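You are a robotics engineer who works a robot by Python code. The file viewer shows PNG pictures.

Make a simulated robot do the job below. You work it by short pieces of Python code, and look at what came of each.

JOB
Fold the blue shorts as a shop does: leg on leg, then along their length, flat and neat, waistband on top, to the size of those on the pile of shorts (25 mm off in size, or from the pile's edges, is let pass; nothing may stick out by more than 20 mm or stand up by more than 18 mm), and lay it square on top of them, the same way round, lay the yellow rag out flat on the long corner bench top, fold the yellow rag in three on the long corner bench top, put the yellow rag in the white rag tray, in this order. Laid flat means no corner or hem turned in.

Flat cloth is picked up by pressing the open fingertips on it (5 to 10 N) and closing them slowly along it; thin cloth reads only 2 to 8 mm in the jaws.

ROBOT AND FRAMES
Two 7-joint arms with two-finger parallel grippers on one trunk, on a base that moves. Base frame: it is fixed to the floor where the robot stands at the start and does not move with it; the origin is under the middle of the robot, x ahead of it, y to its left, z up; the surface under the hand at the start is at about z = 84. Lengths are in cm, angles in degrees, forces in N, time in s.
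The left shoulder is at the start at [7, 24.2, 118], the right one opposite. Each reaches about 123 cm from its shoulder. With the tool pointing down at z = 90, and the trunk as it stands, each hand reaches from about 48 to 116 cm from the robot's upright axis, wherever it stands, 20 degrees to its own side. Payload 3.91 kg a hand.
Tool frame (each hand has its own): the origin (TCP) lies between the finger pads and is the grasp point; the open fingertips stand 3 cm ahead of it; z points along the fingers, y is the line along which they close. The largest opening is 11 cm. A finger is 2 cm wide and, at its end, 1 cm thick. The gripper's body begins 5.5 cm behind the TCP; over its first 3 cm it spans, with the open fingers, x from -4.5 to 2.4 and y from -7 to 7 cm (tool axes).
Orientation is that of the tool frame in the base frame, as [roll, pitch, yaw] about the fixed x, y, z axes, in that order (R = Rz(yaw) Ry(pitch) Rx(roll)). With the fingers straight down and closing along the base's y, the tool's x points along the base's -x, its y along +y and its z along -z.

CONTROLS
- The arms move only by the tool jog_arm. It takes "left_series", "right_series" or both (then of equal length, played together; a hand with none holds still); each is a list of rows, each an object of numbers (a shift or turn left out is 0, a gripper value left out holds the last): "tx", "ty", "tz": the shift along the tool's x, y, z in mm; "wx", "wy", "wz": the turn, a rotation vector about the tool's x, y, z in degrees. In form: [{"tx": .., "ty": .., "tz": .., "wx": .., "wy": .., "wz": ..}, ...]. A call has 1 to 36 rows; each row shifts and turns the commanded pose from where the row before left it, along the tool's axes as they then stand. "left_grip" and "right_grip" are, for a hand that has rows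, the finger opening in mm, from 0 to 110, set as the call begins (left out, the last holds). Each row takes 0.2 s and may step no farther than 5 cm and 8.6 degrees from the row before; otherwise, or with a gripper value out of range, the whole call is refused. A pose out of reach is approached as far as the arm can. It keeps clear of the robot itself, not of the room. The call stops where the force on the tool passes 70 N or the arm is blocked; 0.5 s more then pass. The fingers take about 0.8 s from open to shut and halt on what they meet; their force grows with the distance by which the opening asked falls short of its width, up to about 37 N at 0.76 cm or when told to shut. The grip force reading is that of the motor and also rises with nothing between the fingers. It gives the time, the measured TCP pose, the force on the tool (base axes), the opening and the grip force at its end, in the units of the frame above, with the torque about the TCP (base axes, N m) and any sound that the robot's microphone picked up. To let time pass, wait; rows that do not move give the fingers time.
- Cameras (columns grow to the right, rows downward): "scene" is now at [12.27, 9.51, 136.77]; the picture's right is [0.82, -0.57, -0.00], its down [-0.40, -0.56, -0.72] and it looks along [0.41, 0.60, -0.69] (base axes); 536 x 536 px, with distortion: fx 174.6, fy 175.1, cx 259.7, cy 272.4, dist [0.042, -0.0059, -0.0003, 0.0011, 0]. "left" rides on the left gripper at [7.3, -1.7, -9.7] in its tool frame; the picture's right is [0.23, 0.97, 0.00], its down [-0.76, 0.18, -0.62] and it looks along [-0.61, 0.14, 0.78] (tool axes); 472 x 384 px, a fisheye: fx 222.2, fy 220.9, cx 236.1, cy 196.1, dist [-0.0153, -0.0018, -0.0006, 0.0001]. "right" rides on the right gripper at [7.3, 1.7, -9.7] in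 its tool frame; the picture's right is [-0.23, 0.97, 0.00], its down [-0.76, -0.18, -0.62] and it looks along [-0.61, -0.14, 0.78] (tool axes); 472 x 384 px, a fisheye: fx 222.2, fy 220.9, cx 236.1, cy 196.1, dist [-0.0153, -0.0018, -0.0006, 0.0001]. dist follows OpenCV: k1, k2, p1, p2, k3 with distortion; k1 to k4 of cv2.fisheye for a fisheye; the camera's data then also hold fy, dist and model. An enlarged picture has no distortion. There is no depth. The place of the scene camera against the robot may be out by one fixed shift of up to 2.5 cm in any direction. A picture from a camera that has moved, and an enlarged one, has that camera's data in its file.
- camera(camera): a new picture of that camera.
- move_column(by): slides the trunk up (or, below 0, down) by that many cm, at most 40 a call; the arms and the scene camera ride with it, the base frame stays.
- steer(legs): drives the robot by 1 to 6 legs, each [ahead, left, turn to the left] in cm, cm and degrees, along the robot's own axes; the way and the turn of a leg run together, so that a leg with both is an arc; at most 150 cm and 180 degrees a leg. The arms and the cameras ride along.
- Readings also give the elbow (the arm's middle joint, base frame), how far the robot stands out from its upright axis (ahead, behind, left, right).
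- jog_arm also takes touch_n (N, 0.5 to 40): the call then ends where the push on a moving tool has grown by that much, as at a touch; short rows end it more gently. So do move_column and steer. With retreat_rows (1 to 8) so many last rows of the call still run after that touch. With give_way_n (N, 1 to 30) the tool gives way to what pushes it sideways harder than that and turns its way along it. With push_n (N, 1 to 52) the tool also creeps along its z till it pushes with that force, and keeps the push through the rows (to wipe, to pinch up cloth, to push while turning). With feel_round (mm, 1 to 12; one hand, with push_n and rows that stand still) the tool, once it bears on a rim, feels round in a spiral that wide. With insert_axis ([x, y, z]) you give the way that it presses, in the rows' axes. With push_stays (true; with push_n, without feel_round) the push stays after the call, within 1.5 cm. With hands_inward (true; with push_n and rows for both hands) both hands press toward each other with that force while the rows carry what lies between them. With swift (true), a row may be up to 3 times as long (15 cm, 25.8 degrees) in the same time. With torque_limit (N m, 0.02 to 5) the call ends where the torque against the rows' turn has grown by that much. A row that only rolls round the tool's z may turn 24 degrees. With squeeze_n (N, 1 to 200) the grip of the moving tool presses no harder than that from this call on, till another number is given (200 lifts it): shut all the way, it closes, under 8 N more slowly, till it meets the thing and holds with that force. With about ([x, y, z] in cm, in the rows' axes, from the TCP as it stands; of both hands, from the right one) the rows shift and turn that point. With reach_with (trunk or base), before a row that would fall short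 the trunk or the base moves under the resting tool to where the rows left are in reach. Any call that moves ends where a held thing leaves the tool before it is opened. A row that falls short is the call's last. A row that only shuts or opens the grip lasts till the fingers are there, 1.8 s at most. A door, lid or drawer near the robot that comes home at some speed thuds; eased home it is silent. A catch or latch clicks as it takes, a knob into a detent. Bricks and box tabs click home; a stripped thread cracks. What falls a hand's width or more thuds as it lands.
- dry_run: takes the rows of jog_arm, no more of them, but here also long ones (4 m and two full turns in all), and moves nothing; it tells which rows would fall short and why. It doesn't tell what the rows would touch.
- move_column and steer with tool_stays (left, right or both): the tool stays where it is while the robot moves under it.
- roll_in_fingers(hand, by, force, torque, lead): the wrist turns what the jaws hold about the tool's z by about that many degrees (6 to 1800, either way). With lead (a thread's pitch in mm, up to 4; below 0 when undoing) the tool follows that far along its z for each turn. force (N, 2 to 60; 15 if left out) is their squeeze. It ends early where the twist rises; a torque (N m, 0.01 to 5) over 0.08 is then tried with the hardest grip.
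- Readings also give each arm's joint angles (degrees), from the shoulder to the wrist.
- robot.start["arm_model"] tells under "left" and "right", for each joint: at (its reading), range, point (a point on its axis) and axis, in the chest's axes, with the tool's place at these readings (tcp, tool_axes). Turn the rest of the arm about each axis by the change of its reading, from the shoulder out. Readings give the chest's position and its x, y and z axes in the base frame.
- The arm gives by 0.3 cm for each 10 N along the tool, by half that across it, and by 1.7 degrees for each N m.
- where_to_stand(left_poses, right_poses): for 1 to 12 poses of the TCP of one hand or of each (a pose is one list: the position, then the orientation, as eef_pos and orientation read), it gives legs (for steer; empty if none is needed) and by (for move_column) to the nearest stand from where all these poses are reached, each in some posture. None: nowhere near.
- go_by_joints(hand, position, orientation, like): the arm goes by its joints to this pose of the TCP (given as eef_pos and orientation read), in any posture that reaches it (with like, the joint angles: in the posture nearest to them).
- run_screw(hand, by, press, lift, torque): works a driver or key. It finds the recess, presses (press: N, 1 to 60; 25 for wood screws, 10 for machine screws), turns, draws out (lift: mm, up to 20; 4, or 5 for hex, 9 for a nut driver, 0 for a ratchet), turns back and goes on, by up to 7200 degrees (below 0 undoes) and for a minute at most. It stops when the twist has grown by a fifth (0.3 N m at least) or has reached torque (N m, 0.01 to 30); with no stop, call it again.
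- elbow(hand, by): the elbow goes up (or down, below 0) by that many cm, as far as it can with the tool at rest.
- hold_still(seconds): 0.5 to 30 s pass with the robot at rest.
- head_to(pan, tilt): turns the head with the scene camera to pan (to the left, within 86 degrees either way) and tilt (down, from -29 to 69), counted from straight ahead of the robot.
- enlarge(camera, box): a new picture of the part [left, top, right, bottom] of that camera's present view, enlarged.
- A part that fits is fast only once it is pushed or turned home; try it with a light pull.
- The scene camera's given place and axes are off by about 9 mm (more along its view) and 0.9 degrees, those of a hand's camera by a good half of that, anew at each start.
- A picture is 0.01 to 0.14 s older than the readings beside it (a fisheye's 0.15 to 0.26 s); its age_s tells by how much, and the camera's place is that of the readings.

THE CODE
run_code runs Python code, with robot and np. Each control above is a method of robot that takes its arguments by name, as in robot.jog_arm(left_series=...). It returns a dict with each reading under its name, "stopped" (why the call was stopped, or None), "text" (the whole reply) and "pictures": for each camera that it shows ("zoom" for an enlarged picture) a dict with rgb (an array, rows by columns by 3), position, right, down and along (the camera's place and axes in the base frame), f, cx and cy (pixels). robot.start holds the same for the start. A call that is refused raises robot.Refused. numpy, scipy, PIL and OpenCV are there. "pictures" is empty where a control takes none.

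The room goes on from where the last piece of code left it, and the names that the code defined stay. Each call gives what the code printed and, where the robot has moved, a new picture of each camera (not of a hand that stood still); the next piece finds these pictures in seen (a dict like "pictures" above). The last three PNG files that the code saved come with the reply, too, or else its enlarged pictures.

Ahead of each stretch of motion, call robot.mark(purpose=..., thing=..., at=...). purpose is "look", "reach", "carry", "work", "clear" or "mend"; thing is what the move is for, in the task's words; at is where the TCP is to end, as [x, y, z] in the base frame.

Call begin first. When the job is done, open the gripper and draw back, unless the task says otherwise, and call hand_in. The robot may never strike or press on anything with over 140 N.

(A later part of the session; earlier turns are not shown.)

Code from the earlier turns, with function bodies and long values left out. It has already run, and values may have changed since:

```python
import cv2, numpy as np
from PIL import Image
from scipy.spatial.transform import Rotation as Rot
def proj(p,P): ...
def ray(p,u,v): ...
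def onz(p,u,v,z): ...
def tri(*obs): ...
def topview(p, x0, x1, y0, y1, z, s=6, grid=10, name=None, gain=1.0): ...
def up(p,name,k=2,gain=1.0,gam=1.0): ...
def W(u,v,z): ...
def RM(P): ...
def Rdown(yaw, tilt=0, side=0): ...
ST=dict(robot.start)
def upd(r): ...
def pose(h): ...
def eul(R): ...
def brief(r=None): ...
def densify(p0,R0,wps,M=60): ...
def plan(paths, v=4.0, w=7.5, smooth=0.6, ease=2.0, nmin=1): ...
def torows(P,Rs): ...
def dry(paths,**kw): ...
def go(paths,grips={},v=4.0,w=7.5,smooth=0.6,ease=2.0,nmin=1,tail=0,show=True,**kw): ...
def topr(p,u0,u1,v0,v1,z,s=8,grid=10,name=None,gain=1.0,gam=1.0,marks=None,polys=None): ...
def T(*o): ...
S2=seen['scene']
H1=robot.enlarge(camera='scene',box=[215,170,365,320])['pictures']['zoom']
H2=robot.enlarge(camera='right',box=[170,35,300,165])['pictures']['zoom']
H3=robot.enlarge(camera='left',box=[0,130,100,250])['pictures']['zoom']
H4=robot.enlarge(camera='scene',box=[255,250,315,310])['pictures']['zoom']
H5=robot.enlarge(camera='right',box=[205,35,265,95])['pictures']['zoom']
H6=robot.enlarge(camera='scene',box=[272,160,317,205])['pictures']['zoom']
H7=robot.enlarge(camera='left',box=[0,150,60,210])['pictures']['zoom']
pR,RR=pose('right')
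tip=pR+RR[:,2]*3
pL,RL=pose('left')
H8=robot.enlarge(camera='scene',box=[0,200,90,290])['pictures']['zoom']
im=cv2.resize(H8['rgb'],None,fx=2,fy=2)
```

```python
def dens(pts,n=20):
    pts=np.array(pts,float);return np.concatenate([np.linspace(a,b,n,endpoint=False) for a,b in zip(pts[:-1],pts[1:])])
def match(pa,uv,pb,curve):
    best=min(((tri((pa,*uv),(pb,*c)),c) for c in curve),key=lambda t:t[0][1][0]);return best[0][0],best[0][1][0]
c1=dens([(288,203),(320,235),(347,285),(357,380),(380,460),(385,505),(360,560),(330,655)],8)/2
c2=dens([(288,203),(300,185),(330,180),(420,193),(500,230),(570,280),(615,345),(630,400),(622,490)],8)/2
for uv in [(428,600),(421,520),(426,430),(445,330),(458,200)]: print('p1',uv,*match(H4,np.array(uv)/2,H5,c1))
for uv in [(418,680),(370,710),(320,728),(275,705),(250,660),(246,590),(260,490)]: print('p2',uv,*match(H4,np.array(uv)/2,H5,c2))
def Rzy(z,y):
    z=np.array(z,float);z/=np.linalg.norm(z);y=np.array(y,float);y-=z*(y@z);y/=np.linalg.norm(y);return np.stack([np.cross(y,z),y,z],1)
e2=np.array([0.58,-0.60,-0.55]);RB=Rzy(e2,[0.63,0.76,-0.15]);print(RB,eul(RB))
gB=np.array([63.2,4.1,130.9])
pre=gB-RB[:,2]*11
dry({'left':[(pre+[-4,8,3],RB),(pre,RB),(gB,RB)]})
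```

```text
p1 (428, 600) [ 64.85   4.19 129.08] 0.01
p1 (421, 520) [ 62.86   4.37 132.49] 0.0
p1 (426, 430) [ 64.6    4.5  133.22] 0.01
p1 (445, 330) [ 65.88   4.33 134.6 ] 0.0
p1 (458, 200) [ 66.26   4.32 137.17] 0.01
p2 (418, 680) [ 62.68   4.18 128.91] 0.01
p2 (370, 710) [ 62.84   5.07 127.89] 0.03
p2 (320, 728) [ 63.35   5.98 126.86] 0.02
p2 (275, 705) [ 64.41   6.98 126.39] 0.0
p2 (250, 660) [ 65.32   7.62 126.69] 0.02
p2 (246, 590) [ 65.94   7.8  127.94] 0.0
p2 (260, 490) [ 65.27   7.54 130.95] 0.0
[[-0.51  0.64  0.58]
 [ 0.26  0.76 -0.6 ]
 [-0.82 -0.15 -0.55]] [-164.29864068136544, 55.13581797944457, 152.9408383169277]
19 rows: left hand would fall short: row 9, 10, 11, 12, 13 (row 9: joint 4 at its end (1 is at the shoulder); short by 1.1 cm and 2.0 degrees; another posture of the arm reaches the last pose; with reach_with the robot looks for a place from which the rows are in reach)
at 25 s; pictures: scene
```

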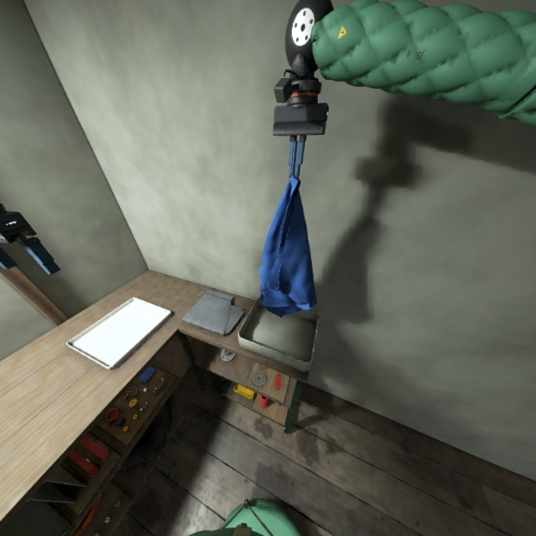

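```python
AM=robot.start['arm_model']
def fk(h,q,full=False):
    m=AM[h];R=np.eye(3);t=np.zeros(3);pts=[];axs=[]
    for i in range(7):
        a=np.array(m['axis'][i]);a=a/np.linalg.norm(a);p=np.array(m['point'][i])
        pts.append(R@p+t);axs.append(R@a)
        Ri=Rot.from_rotvec(a*np.radians(q[i]-m['at'][i])).as_matrix()
        t=R@(p-Ri@p)+t;R=R@Ri
    P=R@np.array(m['tcp'])+t;Rt=R@np.array(m['tool_axes']).T
    return (P,Rt,np.array(pts),np.array(axs)) if full else (P,Rt)
def chest(): return np.array(ST['chest position']),np.array(ST['chest axes']).T
def ik(h,q0,p,R,ch=None,it=30,k0=0.0):
    c,C=ch or chest();p=C.T@(p-c);R=C.T@R;q=np.array(q0,float);rg=np.array(AM[h]['range'])
    for i in range(it):
        P,Rt,pts,axs=fk(h,q,True)
        e=np.concatenate([p-P,Rot.from_matrix(R@Rt.T).as_rotvec()*30])
        J=np.concatenate([np.cross(axs,P-pts).T,axs.T*30])
        mid=rg.mean(1);hw=(rg[:,1]-rg[:,0])/2;x=(q-mid)/hw
        w=1/(1+(np.abs(x)**8)*20)
        Jw=J*w;dq=w*(J.T@np.linalg.solve(Jw@J.T+np.eye(6)*1.0,e))
        if k0: 
            g=-k0*x**5;dq+=g-w*(J.T@np.linalg.solve(Jw@J.T+np.eye(6)*1e-3,J@g))
        q=np.clip(q+np.degrees(dq).clip(-10,10),rg[:,0]+2,rg[:,1]-2)
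        if np.linalg.norm(e)<0.02 and i>2: break
    return q,np.linalg.norm(e)
def sim(paths,q0=None,ch=None,start=None,every=3,k0=0.02):
    c,C=ch or chest();out={}
    for h,wp in paths.items():
        P,Rs=densify(*(start[h] if start else pose(h)),wp,M=8);q=q0[h] if q0 else ST[h+'_joint angles']
        for i in range(len(P)):
            q,e=ik(h,q,P[i],Rs[i],(c,C),k0=k0,it=12)
            if i%8==0 or e>0.8:
                pts=fk(h,q,True)[2]@C.T+c
                print(h,i/8,'err %.1f'%e,q.round(0),'elbow',RM(pts[3]).round(0),'wrist',RM(pts[5]).round(0))
        out[h]=q
    return out
c,C=chest()
for h in('left','right'): P,R=fk(h,ST[h+'_joint angles']);print(C@P+c,pose(h)[0])
pre=gB-RB[:,2]*8.5
wp=[(np.array([60,32,138.]),Rdown(-25,25)),(pre+[0,4,1],RB),(pre,RB)]
sim({'left':wp+[(gB,RB)]})
dry({'left':wp+[(gB,RB)]})
```

```text
[ 43.88  62.91 144.63] [ 44.72  63.37 144.1 ]
[ 70.53   2.87 162.89] [ 71.52   3.44 162.31]
left 0.0 err 0.0 [ 31. 122. -31. 122. 115. -79.  13.] elbow [-19.  69. 171.] wrist [ 31.  71. 163.]
left 1.0 err 0.0 [-22. 119.  23. 134.  94. -49.  35.] elbow [  6.  73. 171.] wrist [ 44.  46. 155.]
left 2.0 err 1.5 [-44. 124.  39. 142.  32. -26.  90.] elbow [ 17.  73. 168.] wrist [ 42.  34. 147.]
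left 2.125 err 1.5 [-44. 126.  39. 142.  30. -26.  93.] elbow [ 18.  72. 169.] wrist [ 42.  34. 147.]
left 2.25 err 1.5 [-44. 127.  38. 142.  28. -27.  96.] elbow [ 19.  71. 169.] wrist [ 42.  33. 147.]
left 2.375 err 1.4 [-44. 128.  38. 142.  26. -27.  98.] elbow [ 19.  71. 170.] wrist [ 42.  33. 147.]
left 2.5 err 1.4 [-44. 129.  38. 142.  25. -27. 100.] elbow [ 20.  70. 170.] wrist [ 42.  32. 147.]
left 2.625 err 1.4 [-44. 130.  38. 142.  24. -28. 101.] elbow [ 21.  70. 171.] wrist [ 42.  32. 147.]
left 2.75 err 1.3 [-45. 131.  39. 142.  23. -28. 103.] elbow [ 21.  70. 171.] wrist [ 43.  31. 146.]
left 2.875 err 1.3 [-45. 132.  39. 142.  23. -29. 104.] elbow [ 22.  69. 171.] wrist [ 43.  31. 146.]
left 3.0 err 1.2 [-46. 132.  40. 142.  22. -29. 105.] elbow [ 23.  69. 171.] wrist [ 43.  30. 146.]
left 4.0 err 0.0 [-55. 140.  44. 136.  15. -32. 112.] elbow [ 32.  65. 169.] wrist [ 48.  26. 141.]
19 rows: every row is in reach
at 25 s; pictures: scene
```

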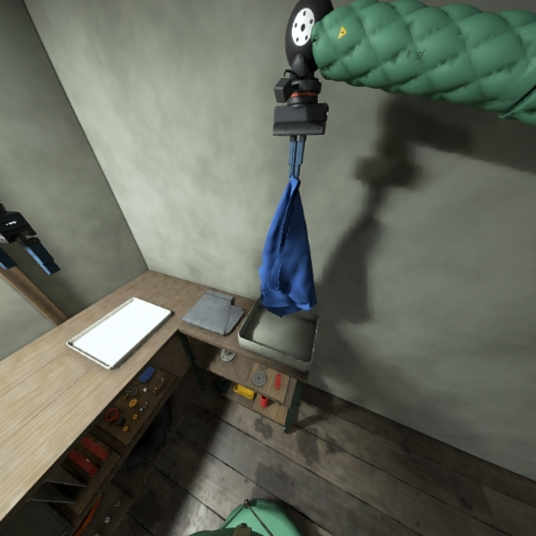

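```python
rng=np.random.default_rng(0)
def margin(h,q):
    rg=np.array(AM[h]['range']);return np.minimum(q-rg[:,0],rg[:,1]-q)
def sols(h,p,R,ch=None,n=60):
    c,C=ch or chest();rg=np.array(AM[h]['range']);out=[]
    for i in range(n):
        q,e=ik(h,rng.uniform(rg[:,0],rg[:,1]),p,R,(c,C),it=60,k0=0.03)
        if e<0.5 and not any(np.abs(q-o).max()<30 for o in out): out.append(q)
    for q in sorted(out,key=lambda q:-np.delete(margin(h,q),3).min()):
        pts=fk(h,q,True)[2]@C.T+c;print(q.round(0),'margin',np.delete(margin(h,q),3).min().round(0),'elbow',pts[3].round(0))
    return out
print('grasp');s1=sols('left',gB,RB)
print('spread');s2=sols('left',np.array([58,17,148.]),Rdown(-90))
print('lay');s3=sols('left',np.array([90,17,88.]),Rdown(-90,0,-25))
print('spread R');s4=sols('right',np.array([58,-17,148.]),Rdown(80))
print('lay R');s5=sols('right',np.array([90,-17,88.]),Rdown(90))
```

```text
grasp
[ 82.  52. -88. 136.  41. -49.  65.] margin 59.0 elbow [ 43.  65. 141.]
[  58.   48.  -61.  136. -135.   61. -131.] margin 29.0 elbow [ 41.  62. 127.]
[ 25.  13. -19. 136.  38. -93.  13.] margin 22.0 elbow [ 33.  35. 100.]
[ 117.   44. -127.  136.   24.  -34.   98.] margin 20.0 elbow [ 44.  60. 163.]
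[ 100.   51. -108.  136. -145.   41. -102.] margin 19.0 elbow [ 44.  64. 152.]
[  27.   18.  -23.  136. -141.   90. -163.] margin 9.0 elbow [ 34.  39. 101.]
[  19.  -20.   -3.  136. -161.  111.  161.] margin 3.0 elbow [27.  6. 99.]
[-51. 144.  39. 136.   8. -31. 122.] margin 3.0 elbow [ 44.  54. 172.]
[ -64.  135.   54.  136. -155.   35.  -83.] margin 2.0 elbow [ 44.  60. 162.]
spread
[ 132.   48. -114.  124.  118.  -83.  -21.] margin 32.0 elbow [ 37.  62. 171.]
[ 131.   48. -112.  124.  -63.   84.  159.] margin 13.0 elbow [ 37.  62. 170.]
[-33. 139.  49. 124. 125. -72. -28.] margin 8.0 elbow [ 33.  58. 180.]
[  93.   48.  -68.  124.  106. -109.  -11.] margin 6.0 elbow [ 46.  62. 150.]
[-30. 141.  44. 124. -52.  69. 149.] margin 6.0 elbow [ 31.  56. 183.]
[102.  50. -79. 124. -71. 102. 167.] margin 5.0 elbow [ 44.  63. 155.]
lay
[ 67.  15. -94.  41.  94. -89. -65.] margin 26.0 elbow [ 56.  35. 125.]
[  78.   11. -130.   41.  -52.   77.  111.] margin 17.0 elbow [ 59.  32. 133.]
[  58.   14.  -67.   41. -110.   98.  114.] margin 17.0 elbow [ 53.  34. 119.]
[  55.   13.  -57.   41.   60. -102.  -67.] margin 13.0 elbow [ 52.  33. 117.]
[  81.    9. -139.   41.  137.  -75.  -71.] margin 8.0 elbow [ 60.  30. 135.]
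[  48.    5.  -27.   41. -151.  110.  104.] margin 5.0 elbow [ 50.  27. 113.]
[ 80. -18. 138.  41.  46.  76.  79.] margin 5.0 elbow [ 58.  10. 135.]
[  55.  -21.   56.   41.  -61. -102. -104.] margin 2.0 elbow [ 51.   8. 118.]
[ 55. -21.  57.  41. 119. 101.  76.] margin 2.0 elbow [ 51.   8. 118.]
spread R
[ 131.   48. -113.  124.  117.  -84.  -11.] margin 31.0 elbow [ 37. -62. 171.]
[-58. 130.  78. 124. 114. -90.  -8.] margin 8.0 elbow [ 39. -63. 166.]
[  93.   48.  -67.  124.  106. -109.   -1.] margin 6.0 elbow [ 46. -62. 150.]
[-28. 142.  42. 124. 129. -67. -22.] margin 5.0 elbow [ 31. -55. 184.]
[-26. 144.  39. 124. -49.  65. 156.] margin 3.0 elbow [ 30. -54. 186.]
[ 130.   49. -110.  124.  -63.   85.  170.] margin 2.0 elbow [ 37. -63. 170.]
lay R
[ 69.  26. -98.  64.  80. -66. -48.] margin 49.0 elbow [ 54. -45. 128.]
[  67.   26.  -94.   64. -103.   68.  131.] margin 41.0 elbow [ 53. -45. 126.]
[ 45.  20. -50.  64.  44. -88. -60.] margin 27.0 elbow [ 46. -40. 111.]
[  43.   18.  -44.   64. -141.   90.  118.] margin 23.0 elbow [ 45. -38. 110.]
[ 34.   1. -10.  64.   6. -98. -81.] margin 17.0 elbow [ 41. -24. 104.]
[  87.   17. -137.   64.  112.  -46.  -51.] margin 10.0 elbow [ 59. -38. 141.]
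[  87.   16. -139.   64.  -65.   45.  129.] margin 8.0 elbow [ 60. -37. 141.]
[  36.  -17.   21.   64.  -26.  -95. -100.] margin 6.0 elbow [ 41. -10. 106.]
[ 38. -21.  28.  64. 147.  93.  76.] margin 2.0 elbow [ 41.  -7. 108.]
at 25 s; pictures: none, as the robot has not moved
```

```python
mid=np.array([61.,24,136.]);Rm=Rdown(-40,45)
qm,e=ik('left',[90,52,-95,134,50,-45,60],mid,Rm,it=60);print(qm,e)
q0=np.array(ST['left_joint angles']);c,C=chest()
for t in np.linspace(0,1,9):
    P,R,pts,_=fk('left',q0+(qm-q0)*t,True);print((C@P+c).round(0),(C@R)[:,2].round(2),'elbow room',RM(C@pts[3]+c).round(0))
_=sim({'left':[(pre,RB),(gB,RB)]},q0={'left':qm},start={'left':(mid,Rm)})
```

```text
[ 105.29   74.43 -102.28  137.86   72.84  -48.12   31.54] 0.000993278719196143
[ 44.  63. 145.] [ 0.01  0.   -1.  ] elbow room [-20.  68. 171.]
[ 45.  62. 140.] [ 0.11 -0.06 -0.99] elbow room [-21.  71. 165.]
[ 48.  60. 136.] [ 0.2  -0.12 -0.97] elbow room [-20.  73. 159.]
[ 51.  55. 133.] [ 0.29 -0.18 -0.94] elbow room [-17.  75. 153.]
[ 54.  50. 132.] [ 0.36 -0.24 -0.9 ] elbow room [-13.  77. 149.]
[ 57.  44. 132.] [ 0.43 -0.3  -0.85] elbow room [ -8.  79. 147.]
[ 60.  37. 133.] [ 0.48 -0.36 -0.8 ] elbow room [ -2.  79. 146.]
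[ 61.  30. 134.] [ 0.52 -0.41 -0.75] elbow room [  3.  79. 147.]
[ 61.  24. 136.] [ 0.54 -0.45 -0.71] elbow room [  8.  79. 150.]
left 0.0 err 0.0 [ 105.   74. -102.  138.   73.  -48.   31.] elbow [  8.  79. 150.] wrist [ 43.  42. 149.]
left 1.0 err 1.2 [ 93.  61. -93. 142.  47. -46.  65.] elbow [ 22.  76. 148.] wrist [ 43.  30. 146.]
left 2.0 err 0.0 [ 85.  52. -92. 136.  40. -47.  67.] elbow [ 29.  72. 143.] wrist [ 48.  26. 141.]
at 25 s; pictures: none, as the robot has not moved
```

```python
robot.mark(purpose='reach',thing='blue shorts (other waistband corner)',at=[float(x) for x in gB])
r=upd(robot.go_by_joints(hand='left',position=[float(x) for x in mid],orientation=eul(Rm),like=[float(x) for x in qm]));brief(r)
pre=gB-RB[:,2]*8
r=go({'left':[(pre,RB)]},grips={'left':36},v=3)
L1=robot.enlarge(camera='left',box=[150,60,330,240])['pictures']['zoom'];up(L1,'a.png',gam=0.8)
```

```text
t 30.8 stopped None
  left pos [60.98, 23.86, 136.07] room [ 54.69  36.02 136.07] ori [-179.9, 44.8, 140.1] F [-0.2, 0.0, 0.2] w 10.99 gf 0.1 
     q [99.7, 74.9, -95.8, 139.3, 71.7, -50.2, 32.3] elbow [  8.18  78.95 149.61]
  right pos [71.5, 3.41, 162.33] room [ 69.23  18.2  162.33] ori [-179.7, -0.3, 167.8] F [0.1, 0.7, -2.0] w 0.3 gf 36.7 
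     q [116.0, 23.4, -85.6, 92.7, -65.0, 102.8, -94.6] elbow [ 60.53 -30.55 169.09]
  robot [0.24, 0.08, -0.2] chest [1.32, 0.36, 146.7]
t 33.0 stopped None
  left pos [58.45, 9.01, 135.27] room [ 55.3   20.97 135.27] ori [-164.5, 55.2, 152.9] F [-0.1, 0.9, 0.1] w 3.53 gf 0.0 
     q [91.9, 60.3, -92.6, 144.2, 45.3, -47.9, 66.6] elbow [ 21.64  75.43 147.6 ]
  right pos [71.52, 3.45, 162.49] room [ 69.24  18.24 162.49] ori [-179.7, -0.3, 167.8] F [0.2, 0.2, -2.9] w 0.3 gf 36.8 
     q [116.1, 23.2, -85.5, 92.7, -64.9, 102.9, -94.5] elbow [ 60.38 -30.33 169.39]
  robot [0.24, 0.08, -0.2] chest [1.47, 0.25, 146.59]
at 33 s; pictures: scene, left, a.png
```

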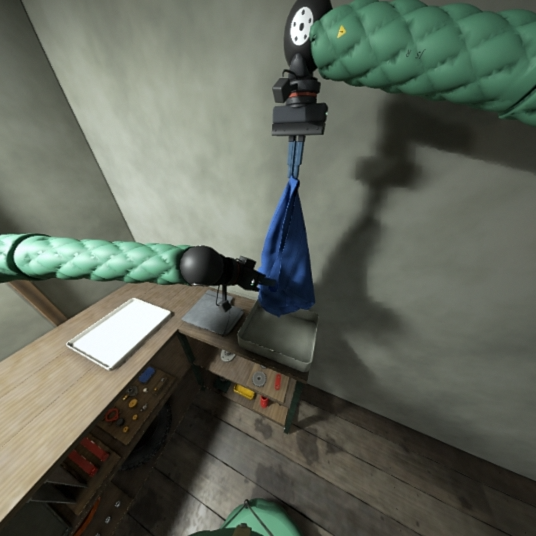

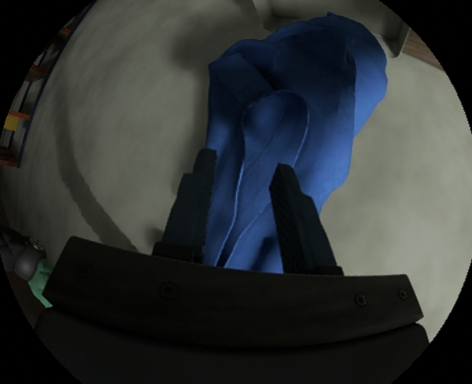

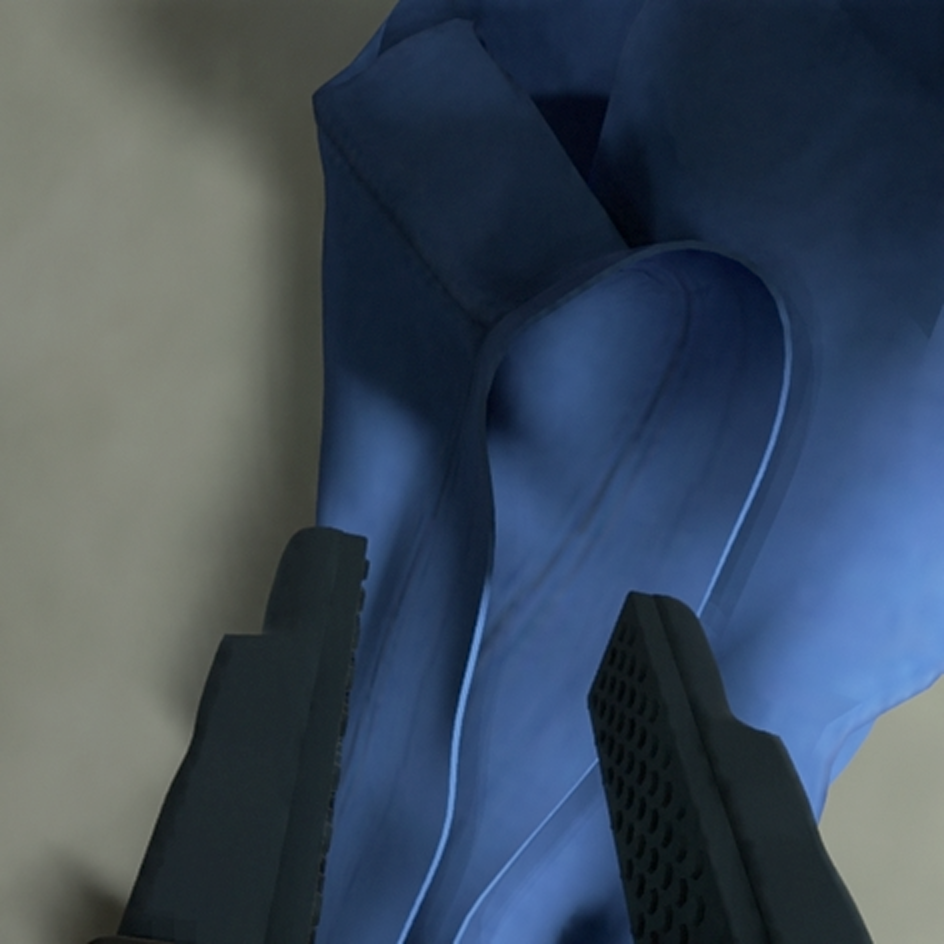

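```python
pL,RL=pose('left')
for s in(-1,1):
    print([ (proj(L1,pL+RL@np.array([dx,s*1.77,3]))*2).round() for dx in(1,-1)])
S3=robot.enlarge(camera='scene',box=[255,250,315,310])['pictures']['zoom']
R3=robot.enlarge(camera='right',box=[205,35,265,95])['pictures']['zoom']
print(tri((L1,484/2,350/2),(H5,288/2,203/2)),tri((L1,484/2,350/2),(H4,433/2,637/2)))
cl=dens([(484,350),(487,440),(492,560),(470,680),(450,800),(410,930)],8)/2
for uv in [(320,235),(347,285),(357,380),(380,460)]:
    X,e=match(H5,np.array(uv)/2,L1,cl);print('p1',X,e,'tool',RL.T@(X-pL))
cl=dens([(484,350),(520,315),(600,270),(680,243),(745,260),(783,310),(785,400),(750,500),(710,595)],8)/2
for uv in [(288,203),(330,180),(420,193),(500,230),(570,280),(615,345),(630,400),(622,490)]:
    X,e=match(H5,np.array(uv)/2,L1,cl);print('p2',X,e,'tool',RL.T@(X-pL))
up(S3,'b.png',gam=0.7);up(R3,'c.png')
```

```text
[array([349., 516.]), array([329., 628.])]
[array([576., 564.]), array([539., 668.])]
(array([ 62.72,   4.23, 128.57]), [0.1, 0.1]) (array([ 63.81,   3.86, 128.53]), [0.42, 0.42])
p1 [ 63.23   4.46 129.48] 0.01 tool [1.14 0.47 8.7 ]
p1 [ 63.93   4.58 130.52] 0.02 tool [-0.03  0.84  8.45]
p1 [ 64.99   4.26 131.17] 0.01 tool [-1.19  1.17  8.9 ]
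p1 [ 65.94   4.18 132.29] 0.01 tool [-2.61  1.54  8.89]
p2 [ 62.72   4.23 128.57] 0.1 tool [2.09 0.1  9.03]
p2 [ 62.66   4.81 128.05] 0.01 tool [2.7  0.59 8.94]
p2 [ 63.32   5.92 126.56] 0.04 tool [3.88 2.07 9.47]
p2 [ 64.28   6.93 125.43] 0.03 tool [ 4.58  3.62 10.05]
p2 [ 65.34   7.69 125.07] 0.02 tool [ 4.53  4.92 10.41]
p2 [ 66.42   7.98 125.1 ] 0.02 tool [ 4.03  5.83 10.85]
p2 [ 67.22   7.94 124.93] 0.0 tool [ 3.76  6.33 11.44]
p2 [ 68.37   7.33 124.2 ] 0.0 tool [ 3.61  6.71 12.87]
at 33 s; pictures: b.png, c.png
```

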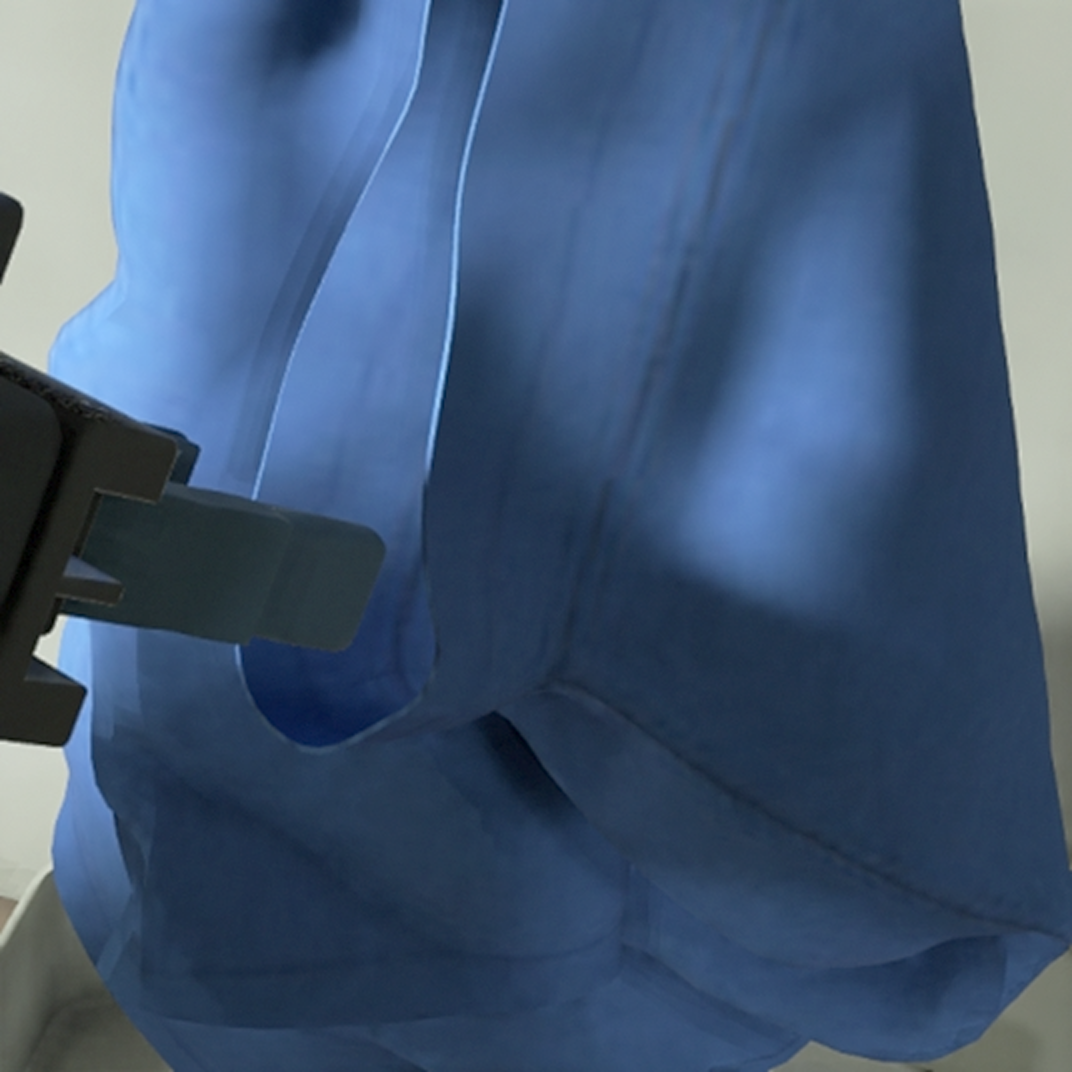

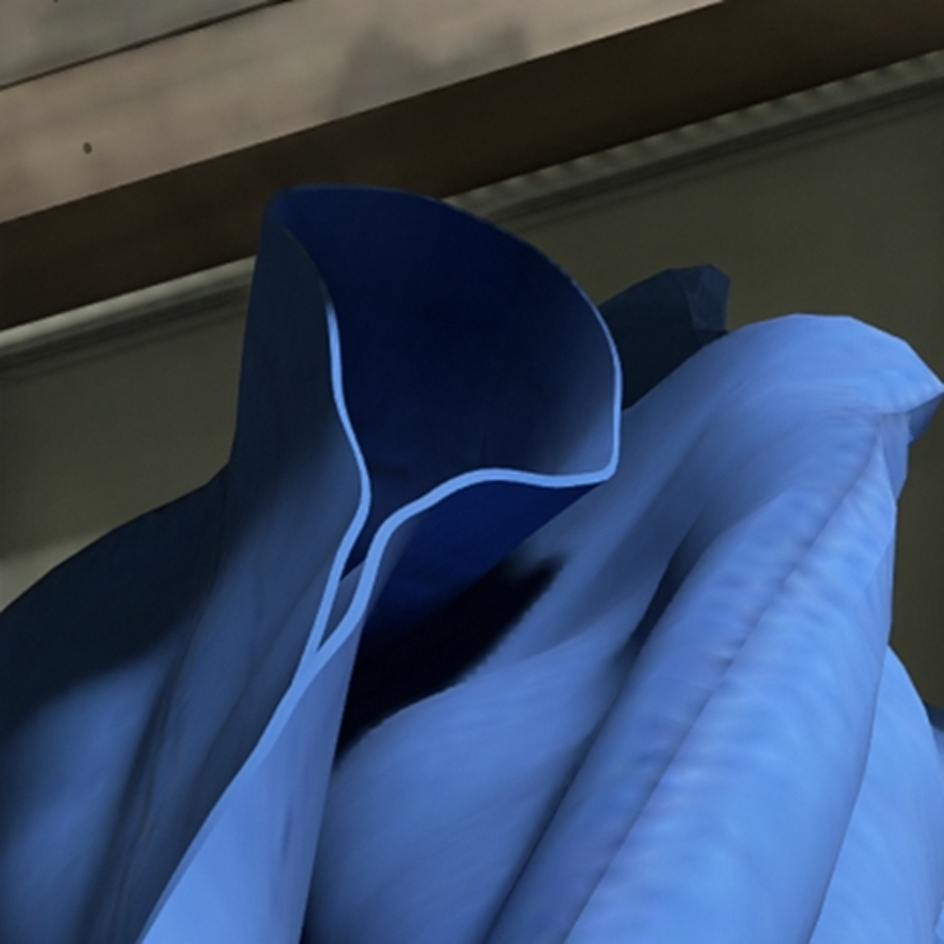

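```python
pL,RL=pose('left')
g=pL+RL@np.array([1.0,0.2,8.7])
r=go({'left':[(pL+RL@np.array([1.0,0.2,4]),RL),(g,RL)]},v=2,show=False)
L2=robot.enlarge(camera='left',box=[150,60,330,240])['pictures']['zoom'];up(L2,'a.png',gam=0.6)
brief()
```

```text
t 35.2 stopped None
  left pos [63.21, 4.33, 129.71] room [ 60.93  17.38 129.71] ori [-164.4, 55.3, 152.7] F [0.3, -0.3, 0.4] w 3.53 gf 0.1 
     q [85.7, 52.2, -93.8, 137.1, 36.6, -47.6, 69.3] elbow [ 28.39  72.4  143.4 ]
  right pos [71.5, 3.42, 162.5] room [ 69.23  18.21 162.5 ] ori [-179.7, -0.3, 167.8] F [0.2, -0.9, -2.9] w 0.3 gf 36.7 
     q [116.2, 23.2, -85.5, 92.8, -64.9, 102.9, -94.4] elbow [ 60.41 -30.34 169.59]
  robot [0.24, 0.08, -0.2] chest [1.39, 0.19, 146.78]
at 35 s; pictures: scene, left, a.png
```

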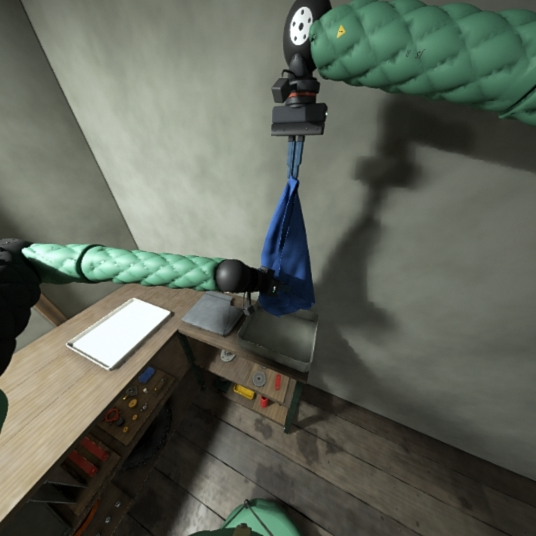

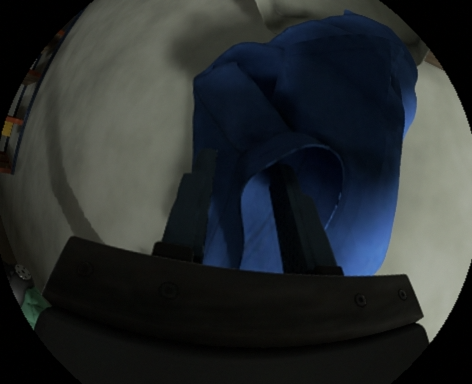

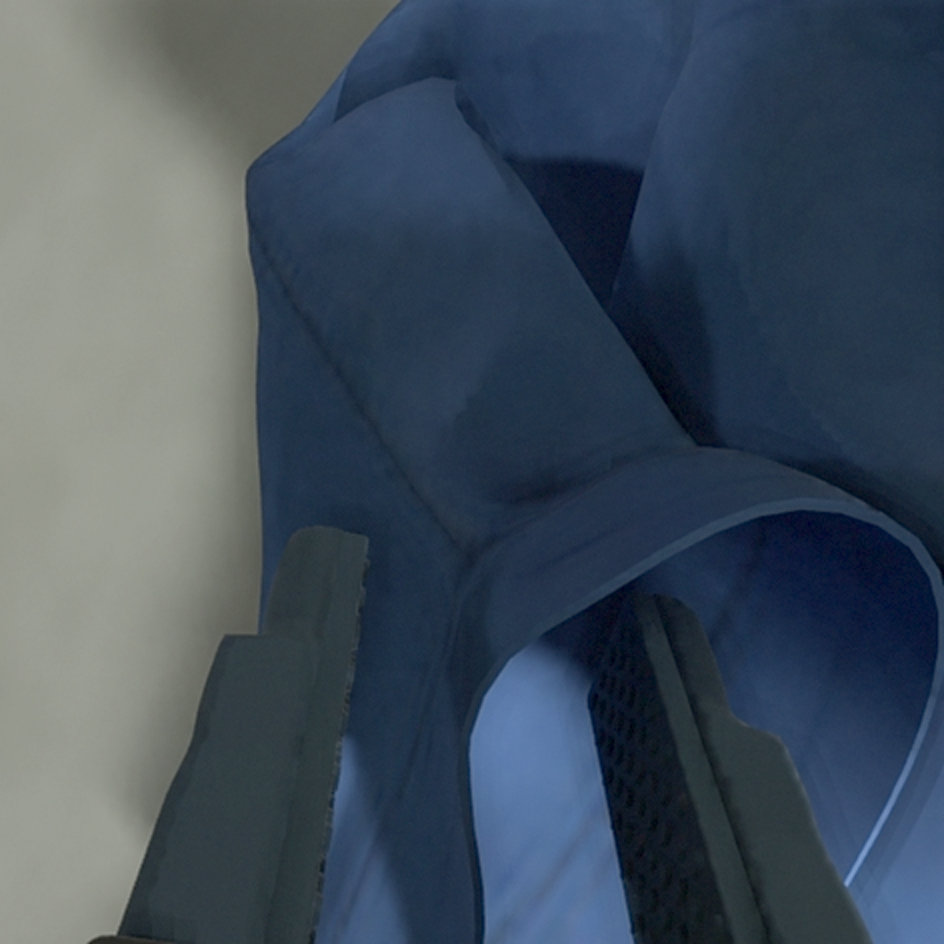

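```python
r=upd(robot.jog_arm(left_series=[{'tx':0}],left_grip=0,squeeze_n=200));brief(r)
pl={'left':[(np.array([62,11,141.]),Rdown(-62,30)),(np.array([60,15,151.]),Rdown(-85))],'right':[(np.array([66,-10,158.]),Rdown(20)),(np.array([60,-15,151.]),Rdown(55))]}
_=sim(pl);dry(pl)
```

```text
t 35.7 stopped None
  left pos [63.19, 4.34, 129.67] room [ 60.91  17.38 129.67] ori [-164.4, 55.4, 152.9] F [0.6, -0.1, -0.7] w 0.21 gf 37.6 
     q [85.6, 52.3, -93.8, 137.1, 36.6, -47.6, 69.4] elbow [ 28.63  72.42 143.67]
  right pos [71.46, 3.4, 162.52] room [ 69.19  18.18 162.52] ori [-179.7, -0.3, 167.8] F [-0.9, -0.9, -2.9] w 0.3 gf 36.9 
     q [116.1, 23.2, -85.5, 92.7, -64.9, 102.9, -94.5] elbow [ 60.41 -30.34 169.59]
  robot [0.24, 0.08, -0.2] chest [1.39, 0.19, 146.78]
left 0.0 err 0.0 [ 85.  53. -94. 136.  37. -46.  69.] elbow [ 29.  72. 143.] wrist [ 48.  26. 140.]
left 1.0 err 0.0 [107.  55. -95. 129.  96. -61.  14.] elbow [ 25.  73. 156.] wrist [ 52.  31. 157.]
left 2.0 err 0.0 [121.  48. -98. 121. 115. -92. -13.] elbow [ 28.  69. 167.] wrist [ 56.  27. 170.]
right 0.0 err 0.0 [117.  22. -88.  91. -64. 101. -96.] elbow [ 61. -30. 170.] wrist [ 69.  18. 182.]
right 1.0 err 0.0 [ 122.   38.  -95.  108.  -62.   96. -130.] elbow [ 56. -45. 170.] wrist [ 67.   4. 177.]
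right 2.0 err 0.0 [ 111.   47.  -86.  121.  -68.   99. -160.] elbow [ 56. -51. 161.] wrist [ 62.  -2. 170.]
12 rows: every row is in reach
at 36 s; pictures: scene, left
```

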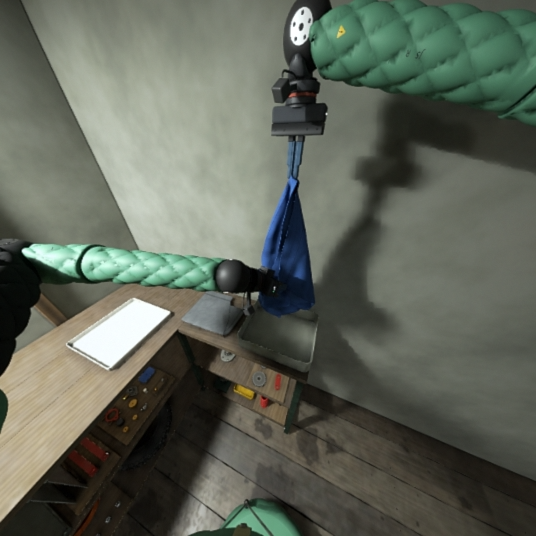

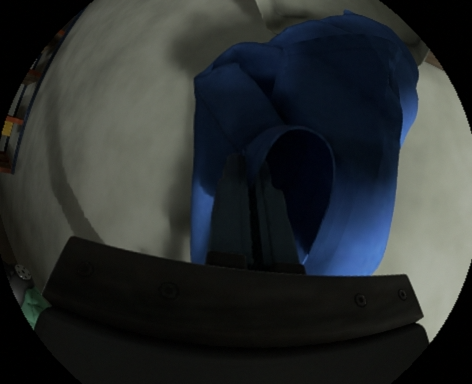

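```python
robot.mark(purpose='carry',thing='blue shorts (spread by the waistband)',at=[60,15,151])
r=go(pl,v=2.5,w=6)
S4=robot.enlarge(camera='scene',box=[190,170,410,390])['pictures']['zoom'];up(S4,'a.png',gam=0.7)
```

```text
t 40.2 stopped None
  left pos [60.18, 14.98, 150.99] room [ 55.75  27.16 150.99] ori [-180.0, -0.1, 94.9] F [-0.8, -2.5, -1.3] w 0.21 gf 36.8 
     q [121.8, 47.3, -98.2, 121.1, 115.8, -92.2, -12.4] elbow [ 27.01  68.92 167.17]
  right pos [60.19, -15.02, 150.78] room [ 62.    -2.18 150.78] ori [179.8, 0.6, -124.7] F [0.2, 3.6, -0.8] w 0.3 gf 36.9 
     q [107.5, 47.8, -81.5, 121.5, -68.8, 100.9, -158.5] elbow [ 56.   -51.32 159.1 ]
  robot [0.24, 0.08, -0.2] chest [1.45, 0.04, 146.62]
at 41 s; pictures: scene, right, left, a.png
```

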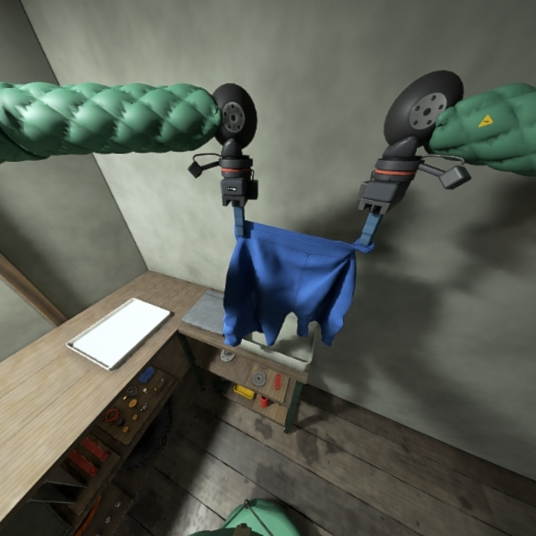

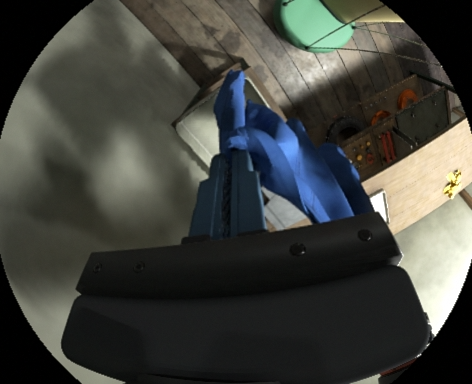

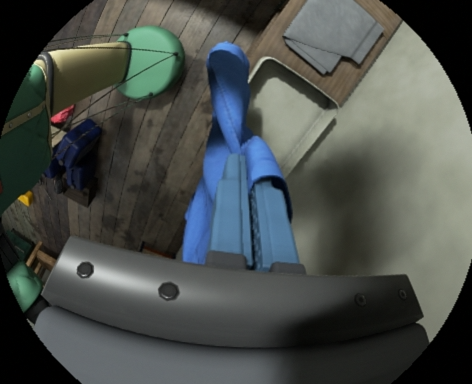

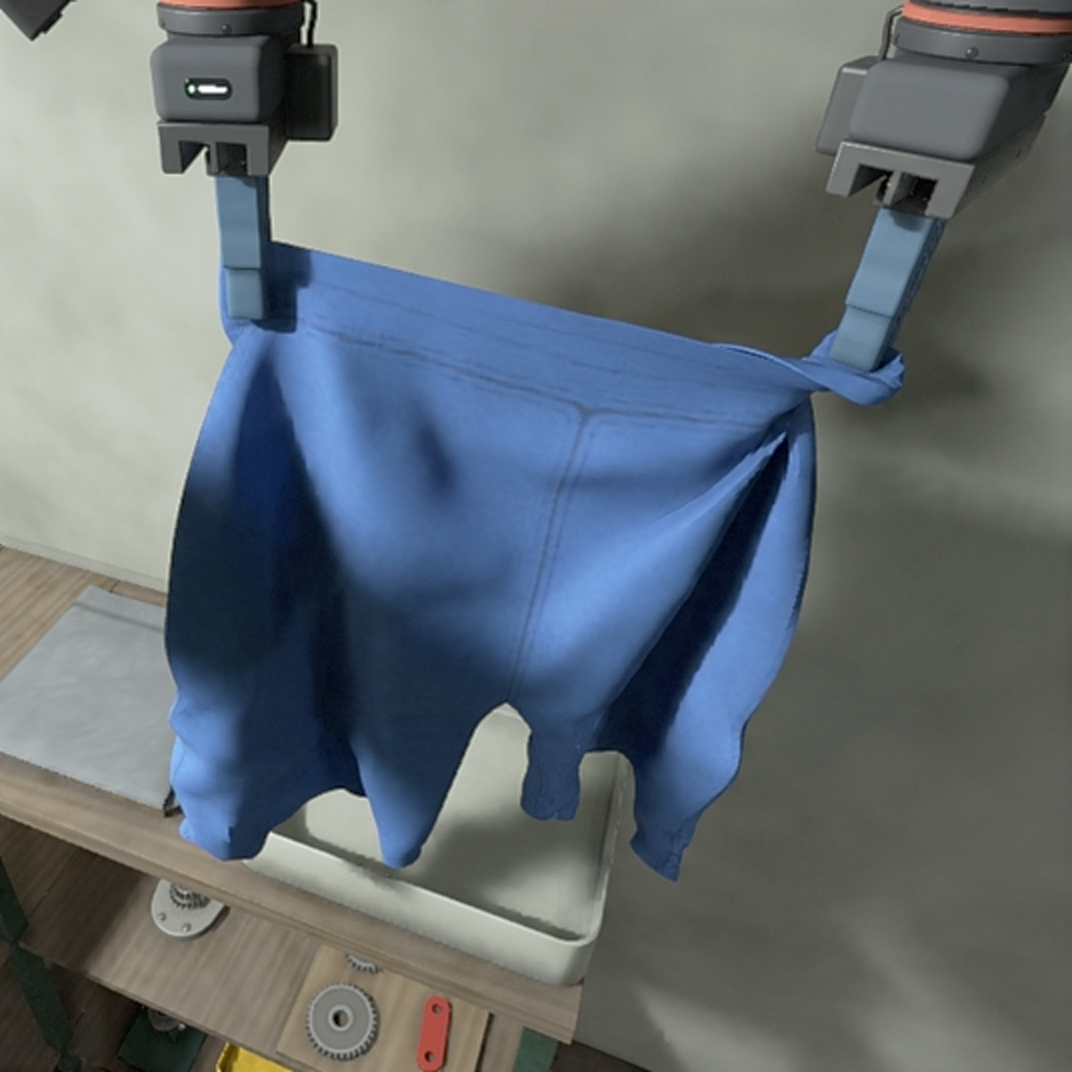

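```python
S5=robot.enlarge(camera='scene',box=[335,220,390,275])['pictures']['zoom'];up(S5,'a.png',gam=0.7)
R5=robot.enlarge(camera='right',box=[190,70,340,220])['pictures']['zoom'];up(R5,'b.png',gam=0.7)
L5=robot.enlarge(camera='left',box=[160,40,340,220])['pictures']['zoom'];up(L5,'c.png',gam=0.9)
```

```text
at 46 s; pictures: a.png, b.png, c.png
```

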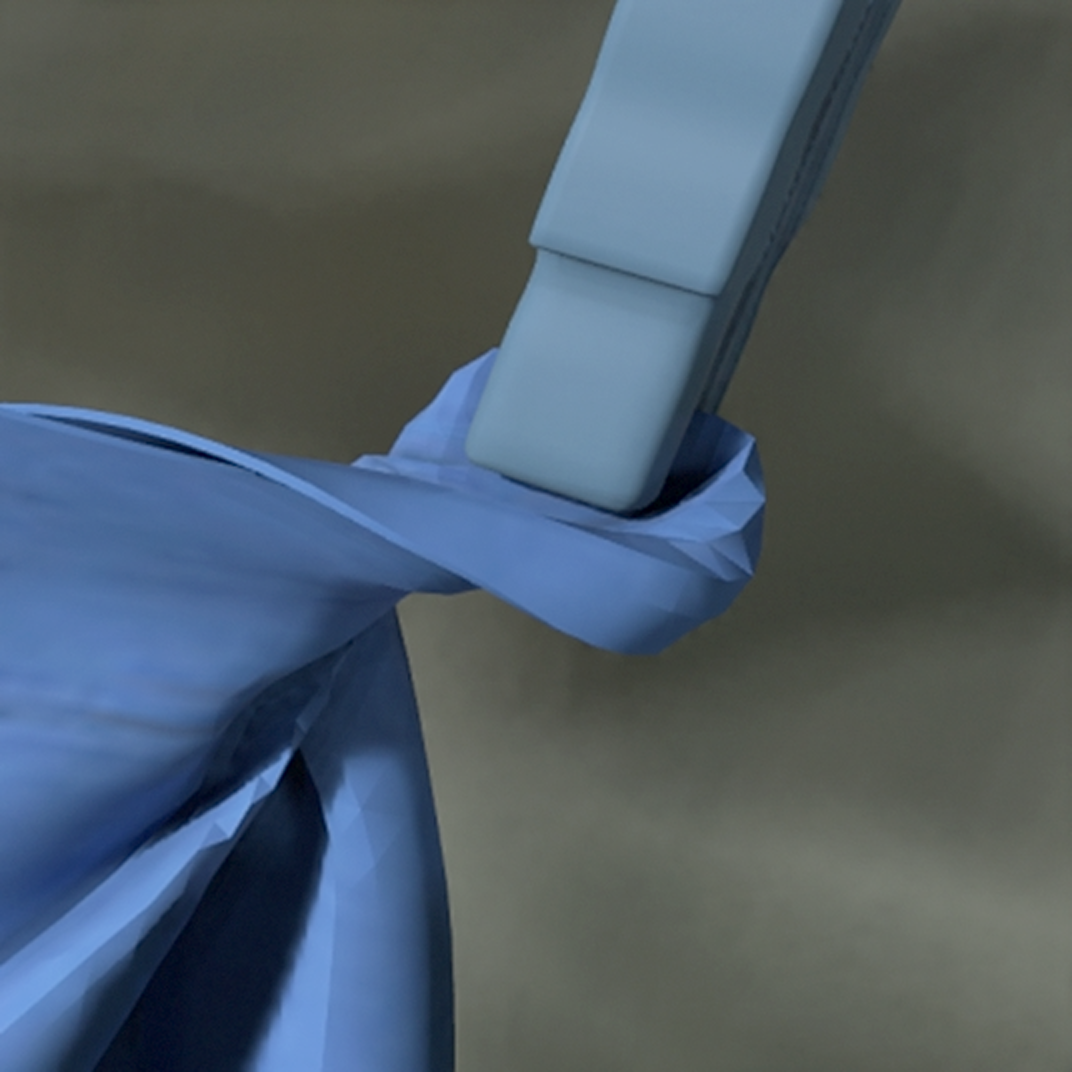

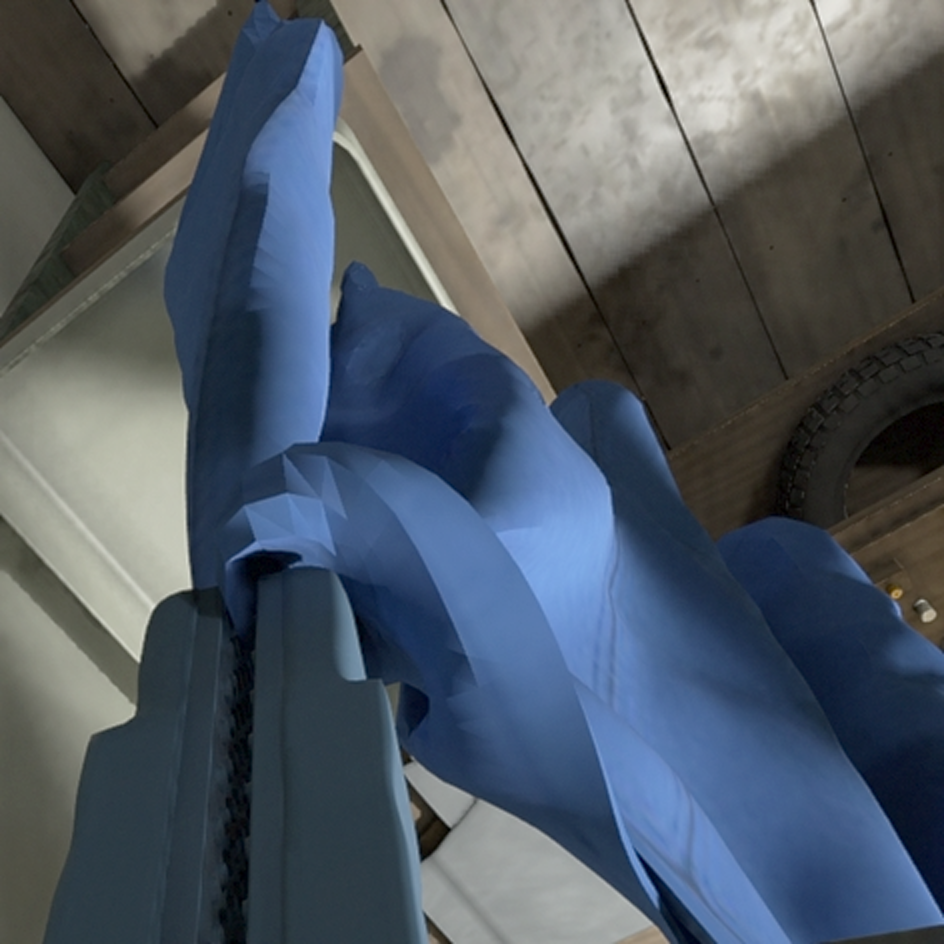

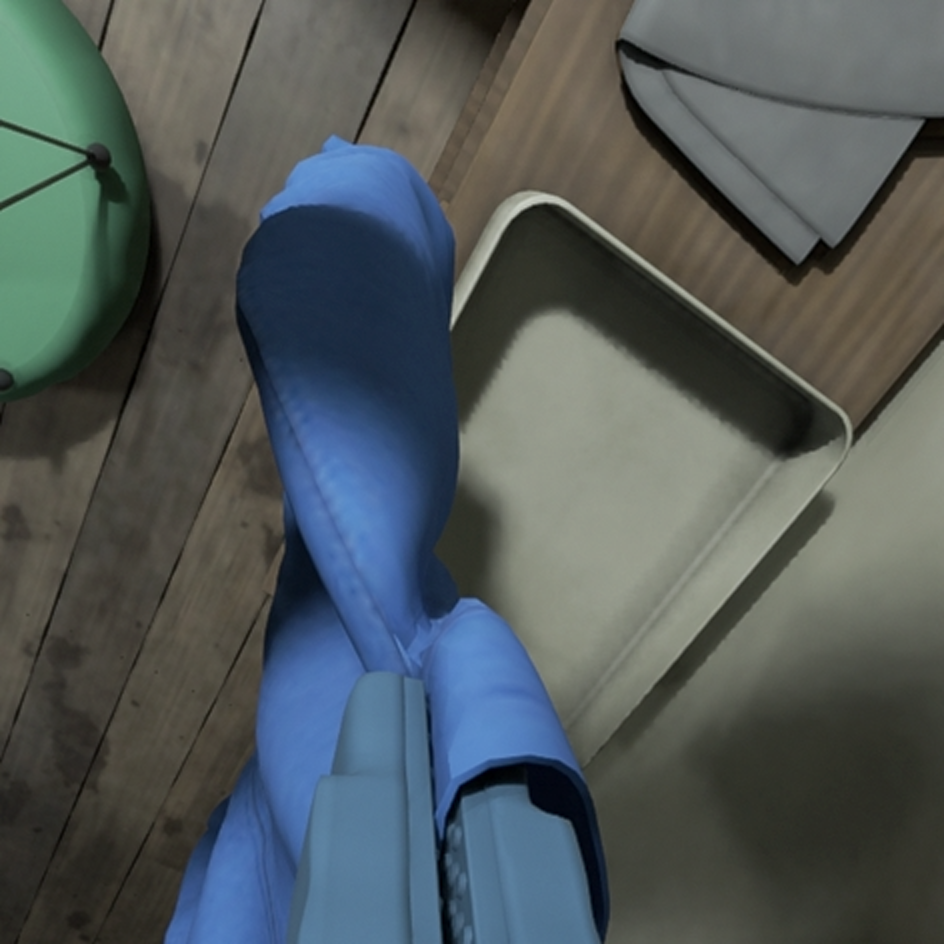

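```python
S6=robot.enlarge(camera='scene',box=[210,280,290,360])['pictures']['zoom'];up(S6,'a.png',gam=0.7)
S7=robot.enlarge(camera='scene',box=[285,280,365,360])['pictures']['zoom'];up(S7,'b.png',gam=0.7)
R6=robot.enlarge(camera='right',box=[400,130,472,230])['pictures']['zoom'];up(R6,'c.png')
```

```text
at 46 s; pictures: a.png, b.png, c.png
```

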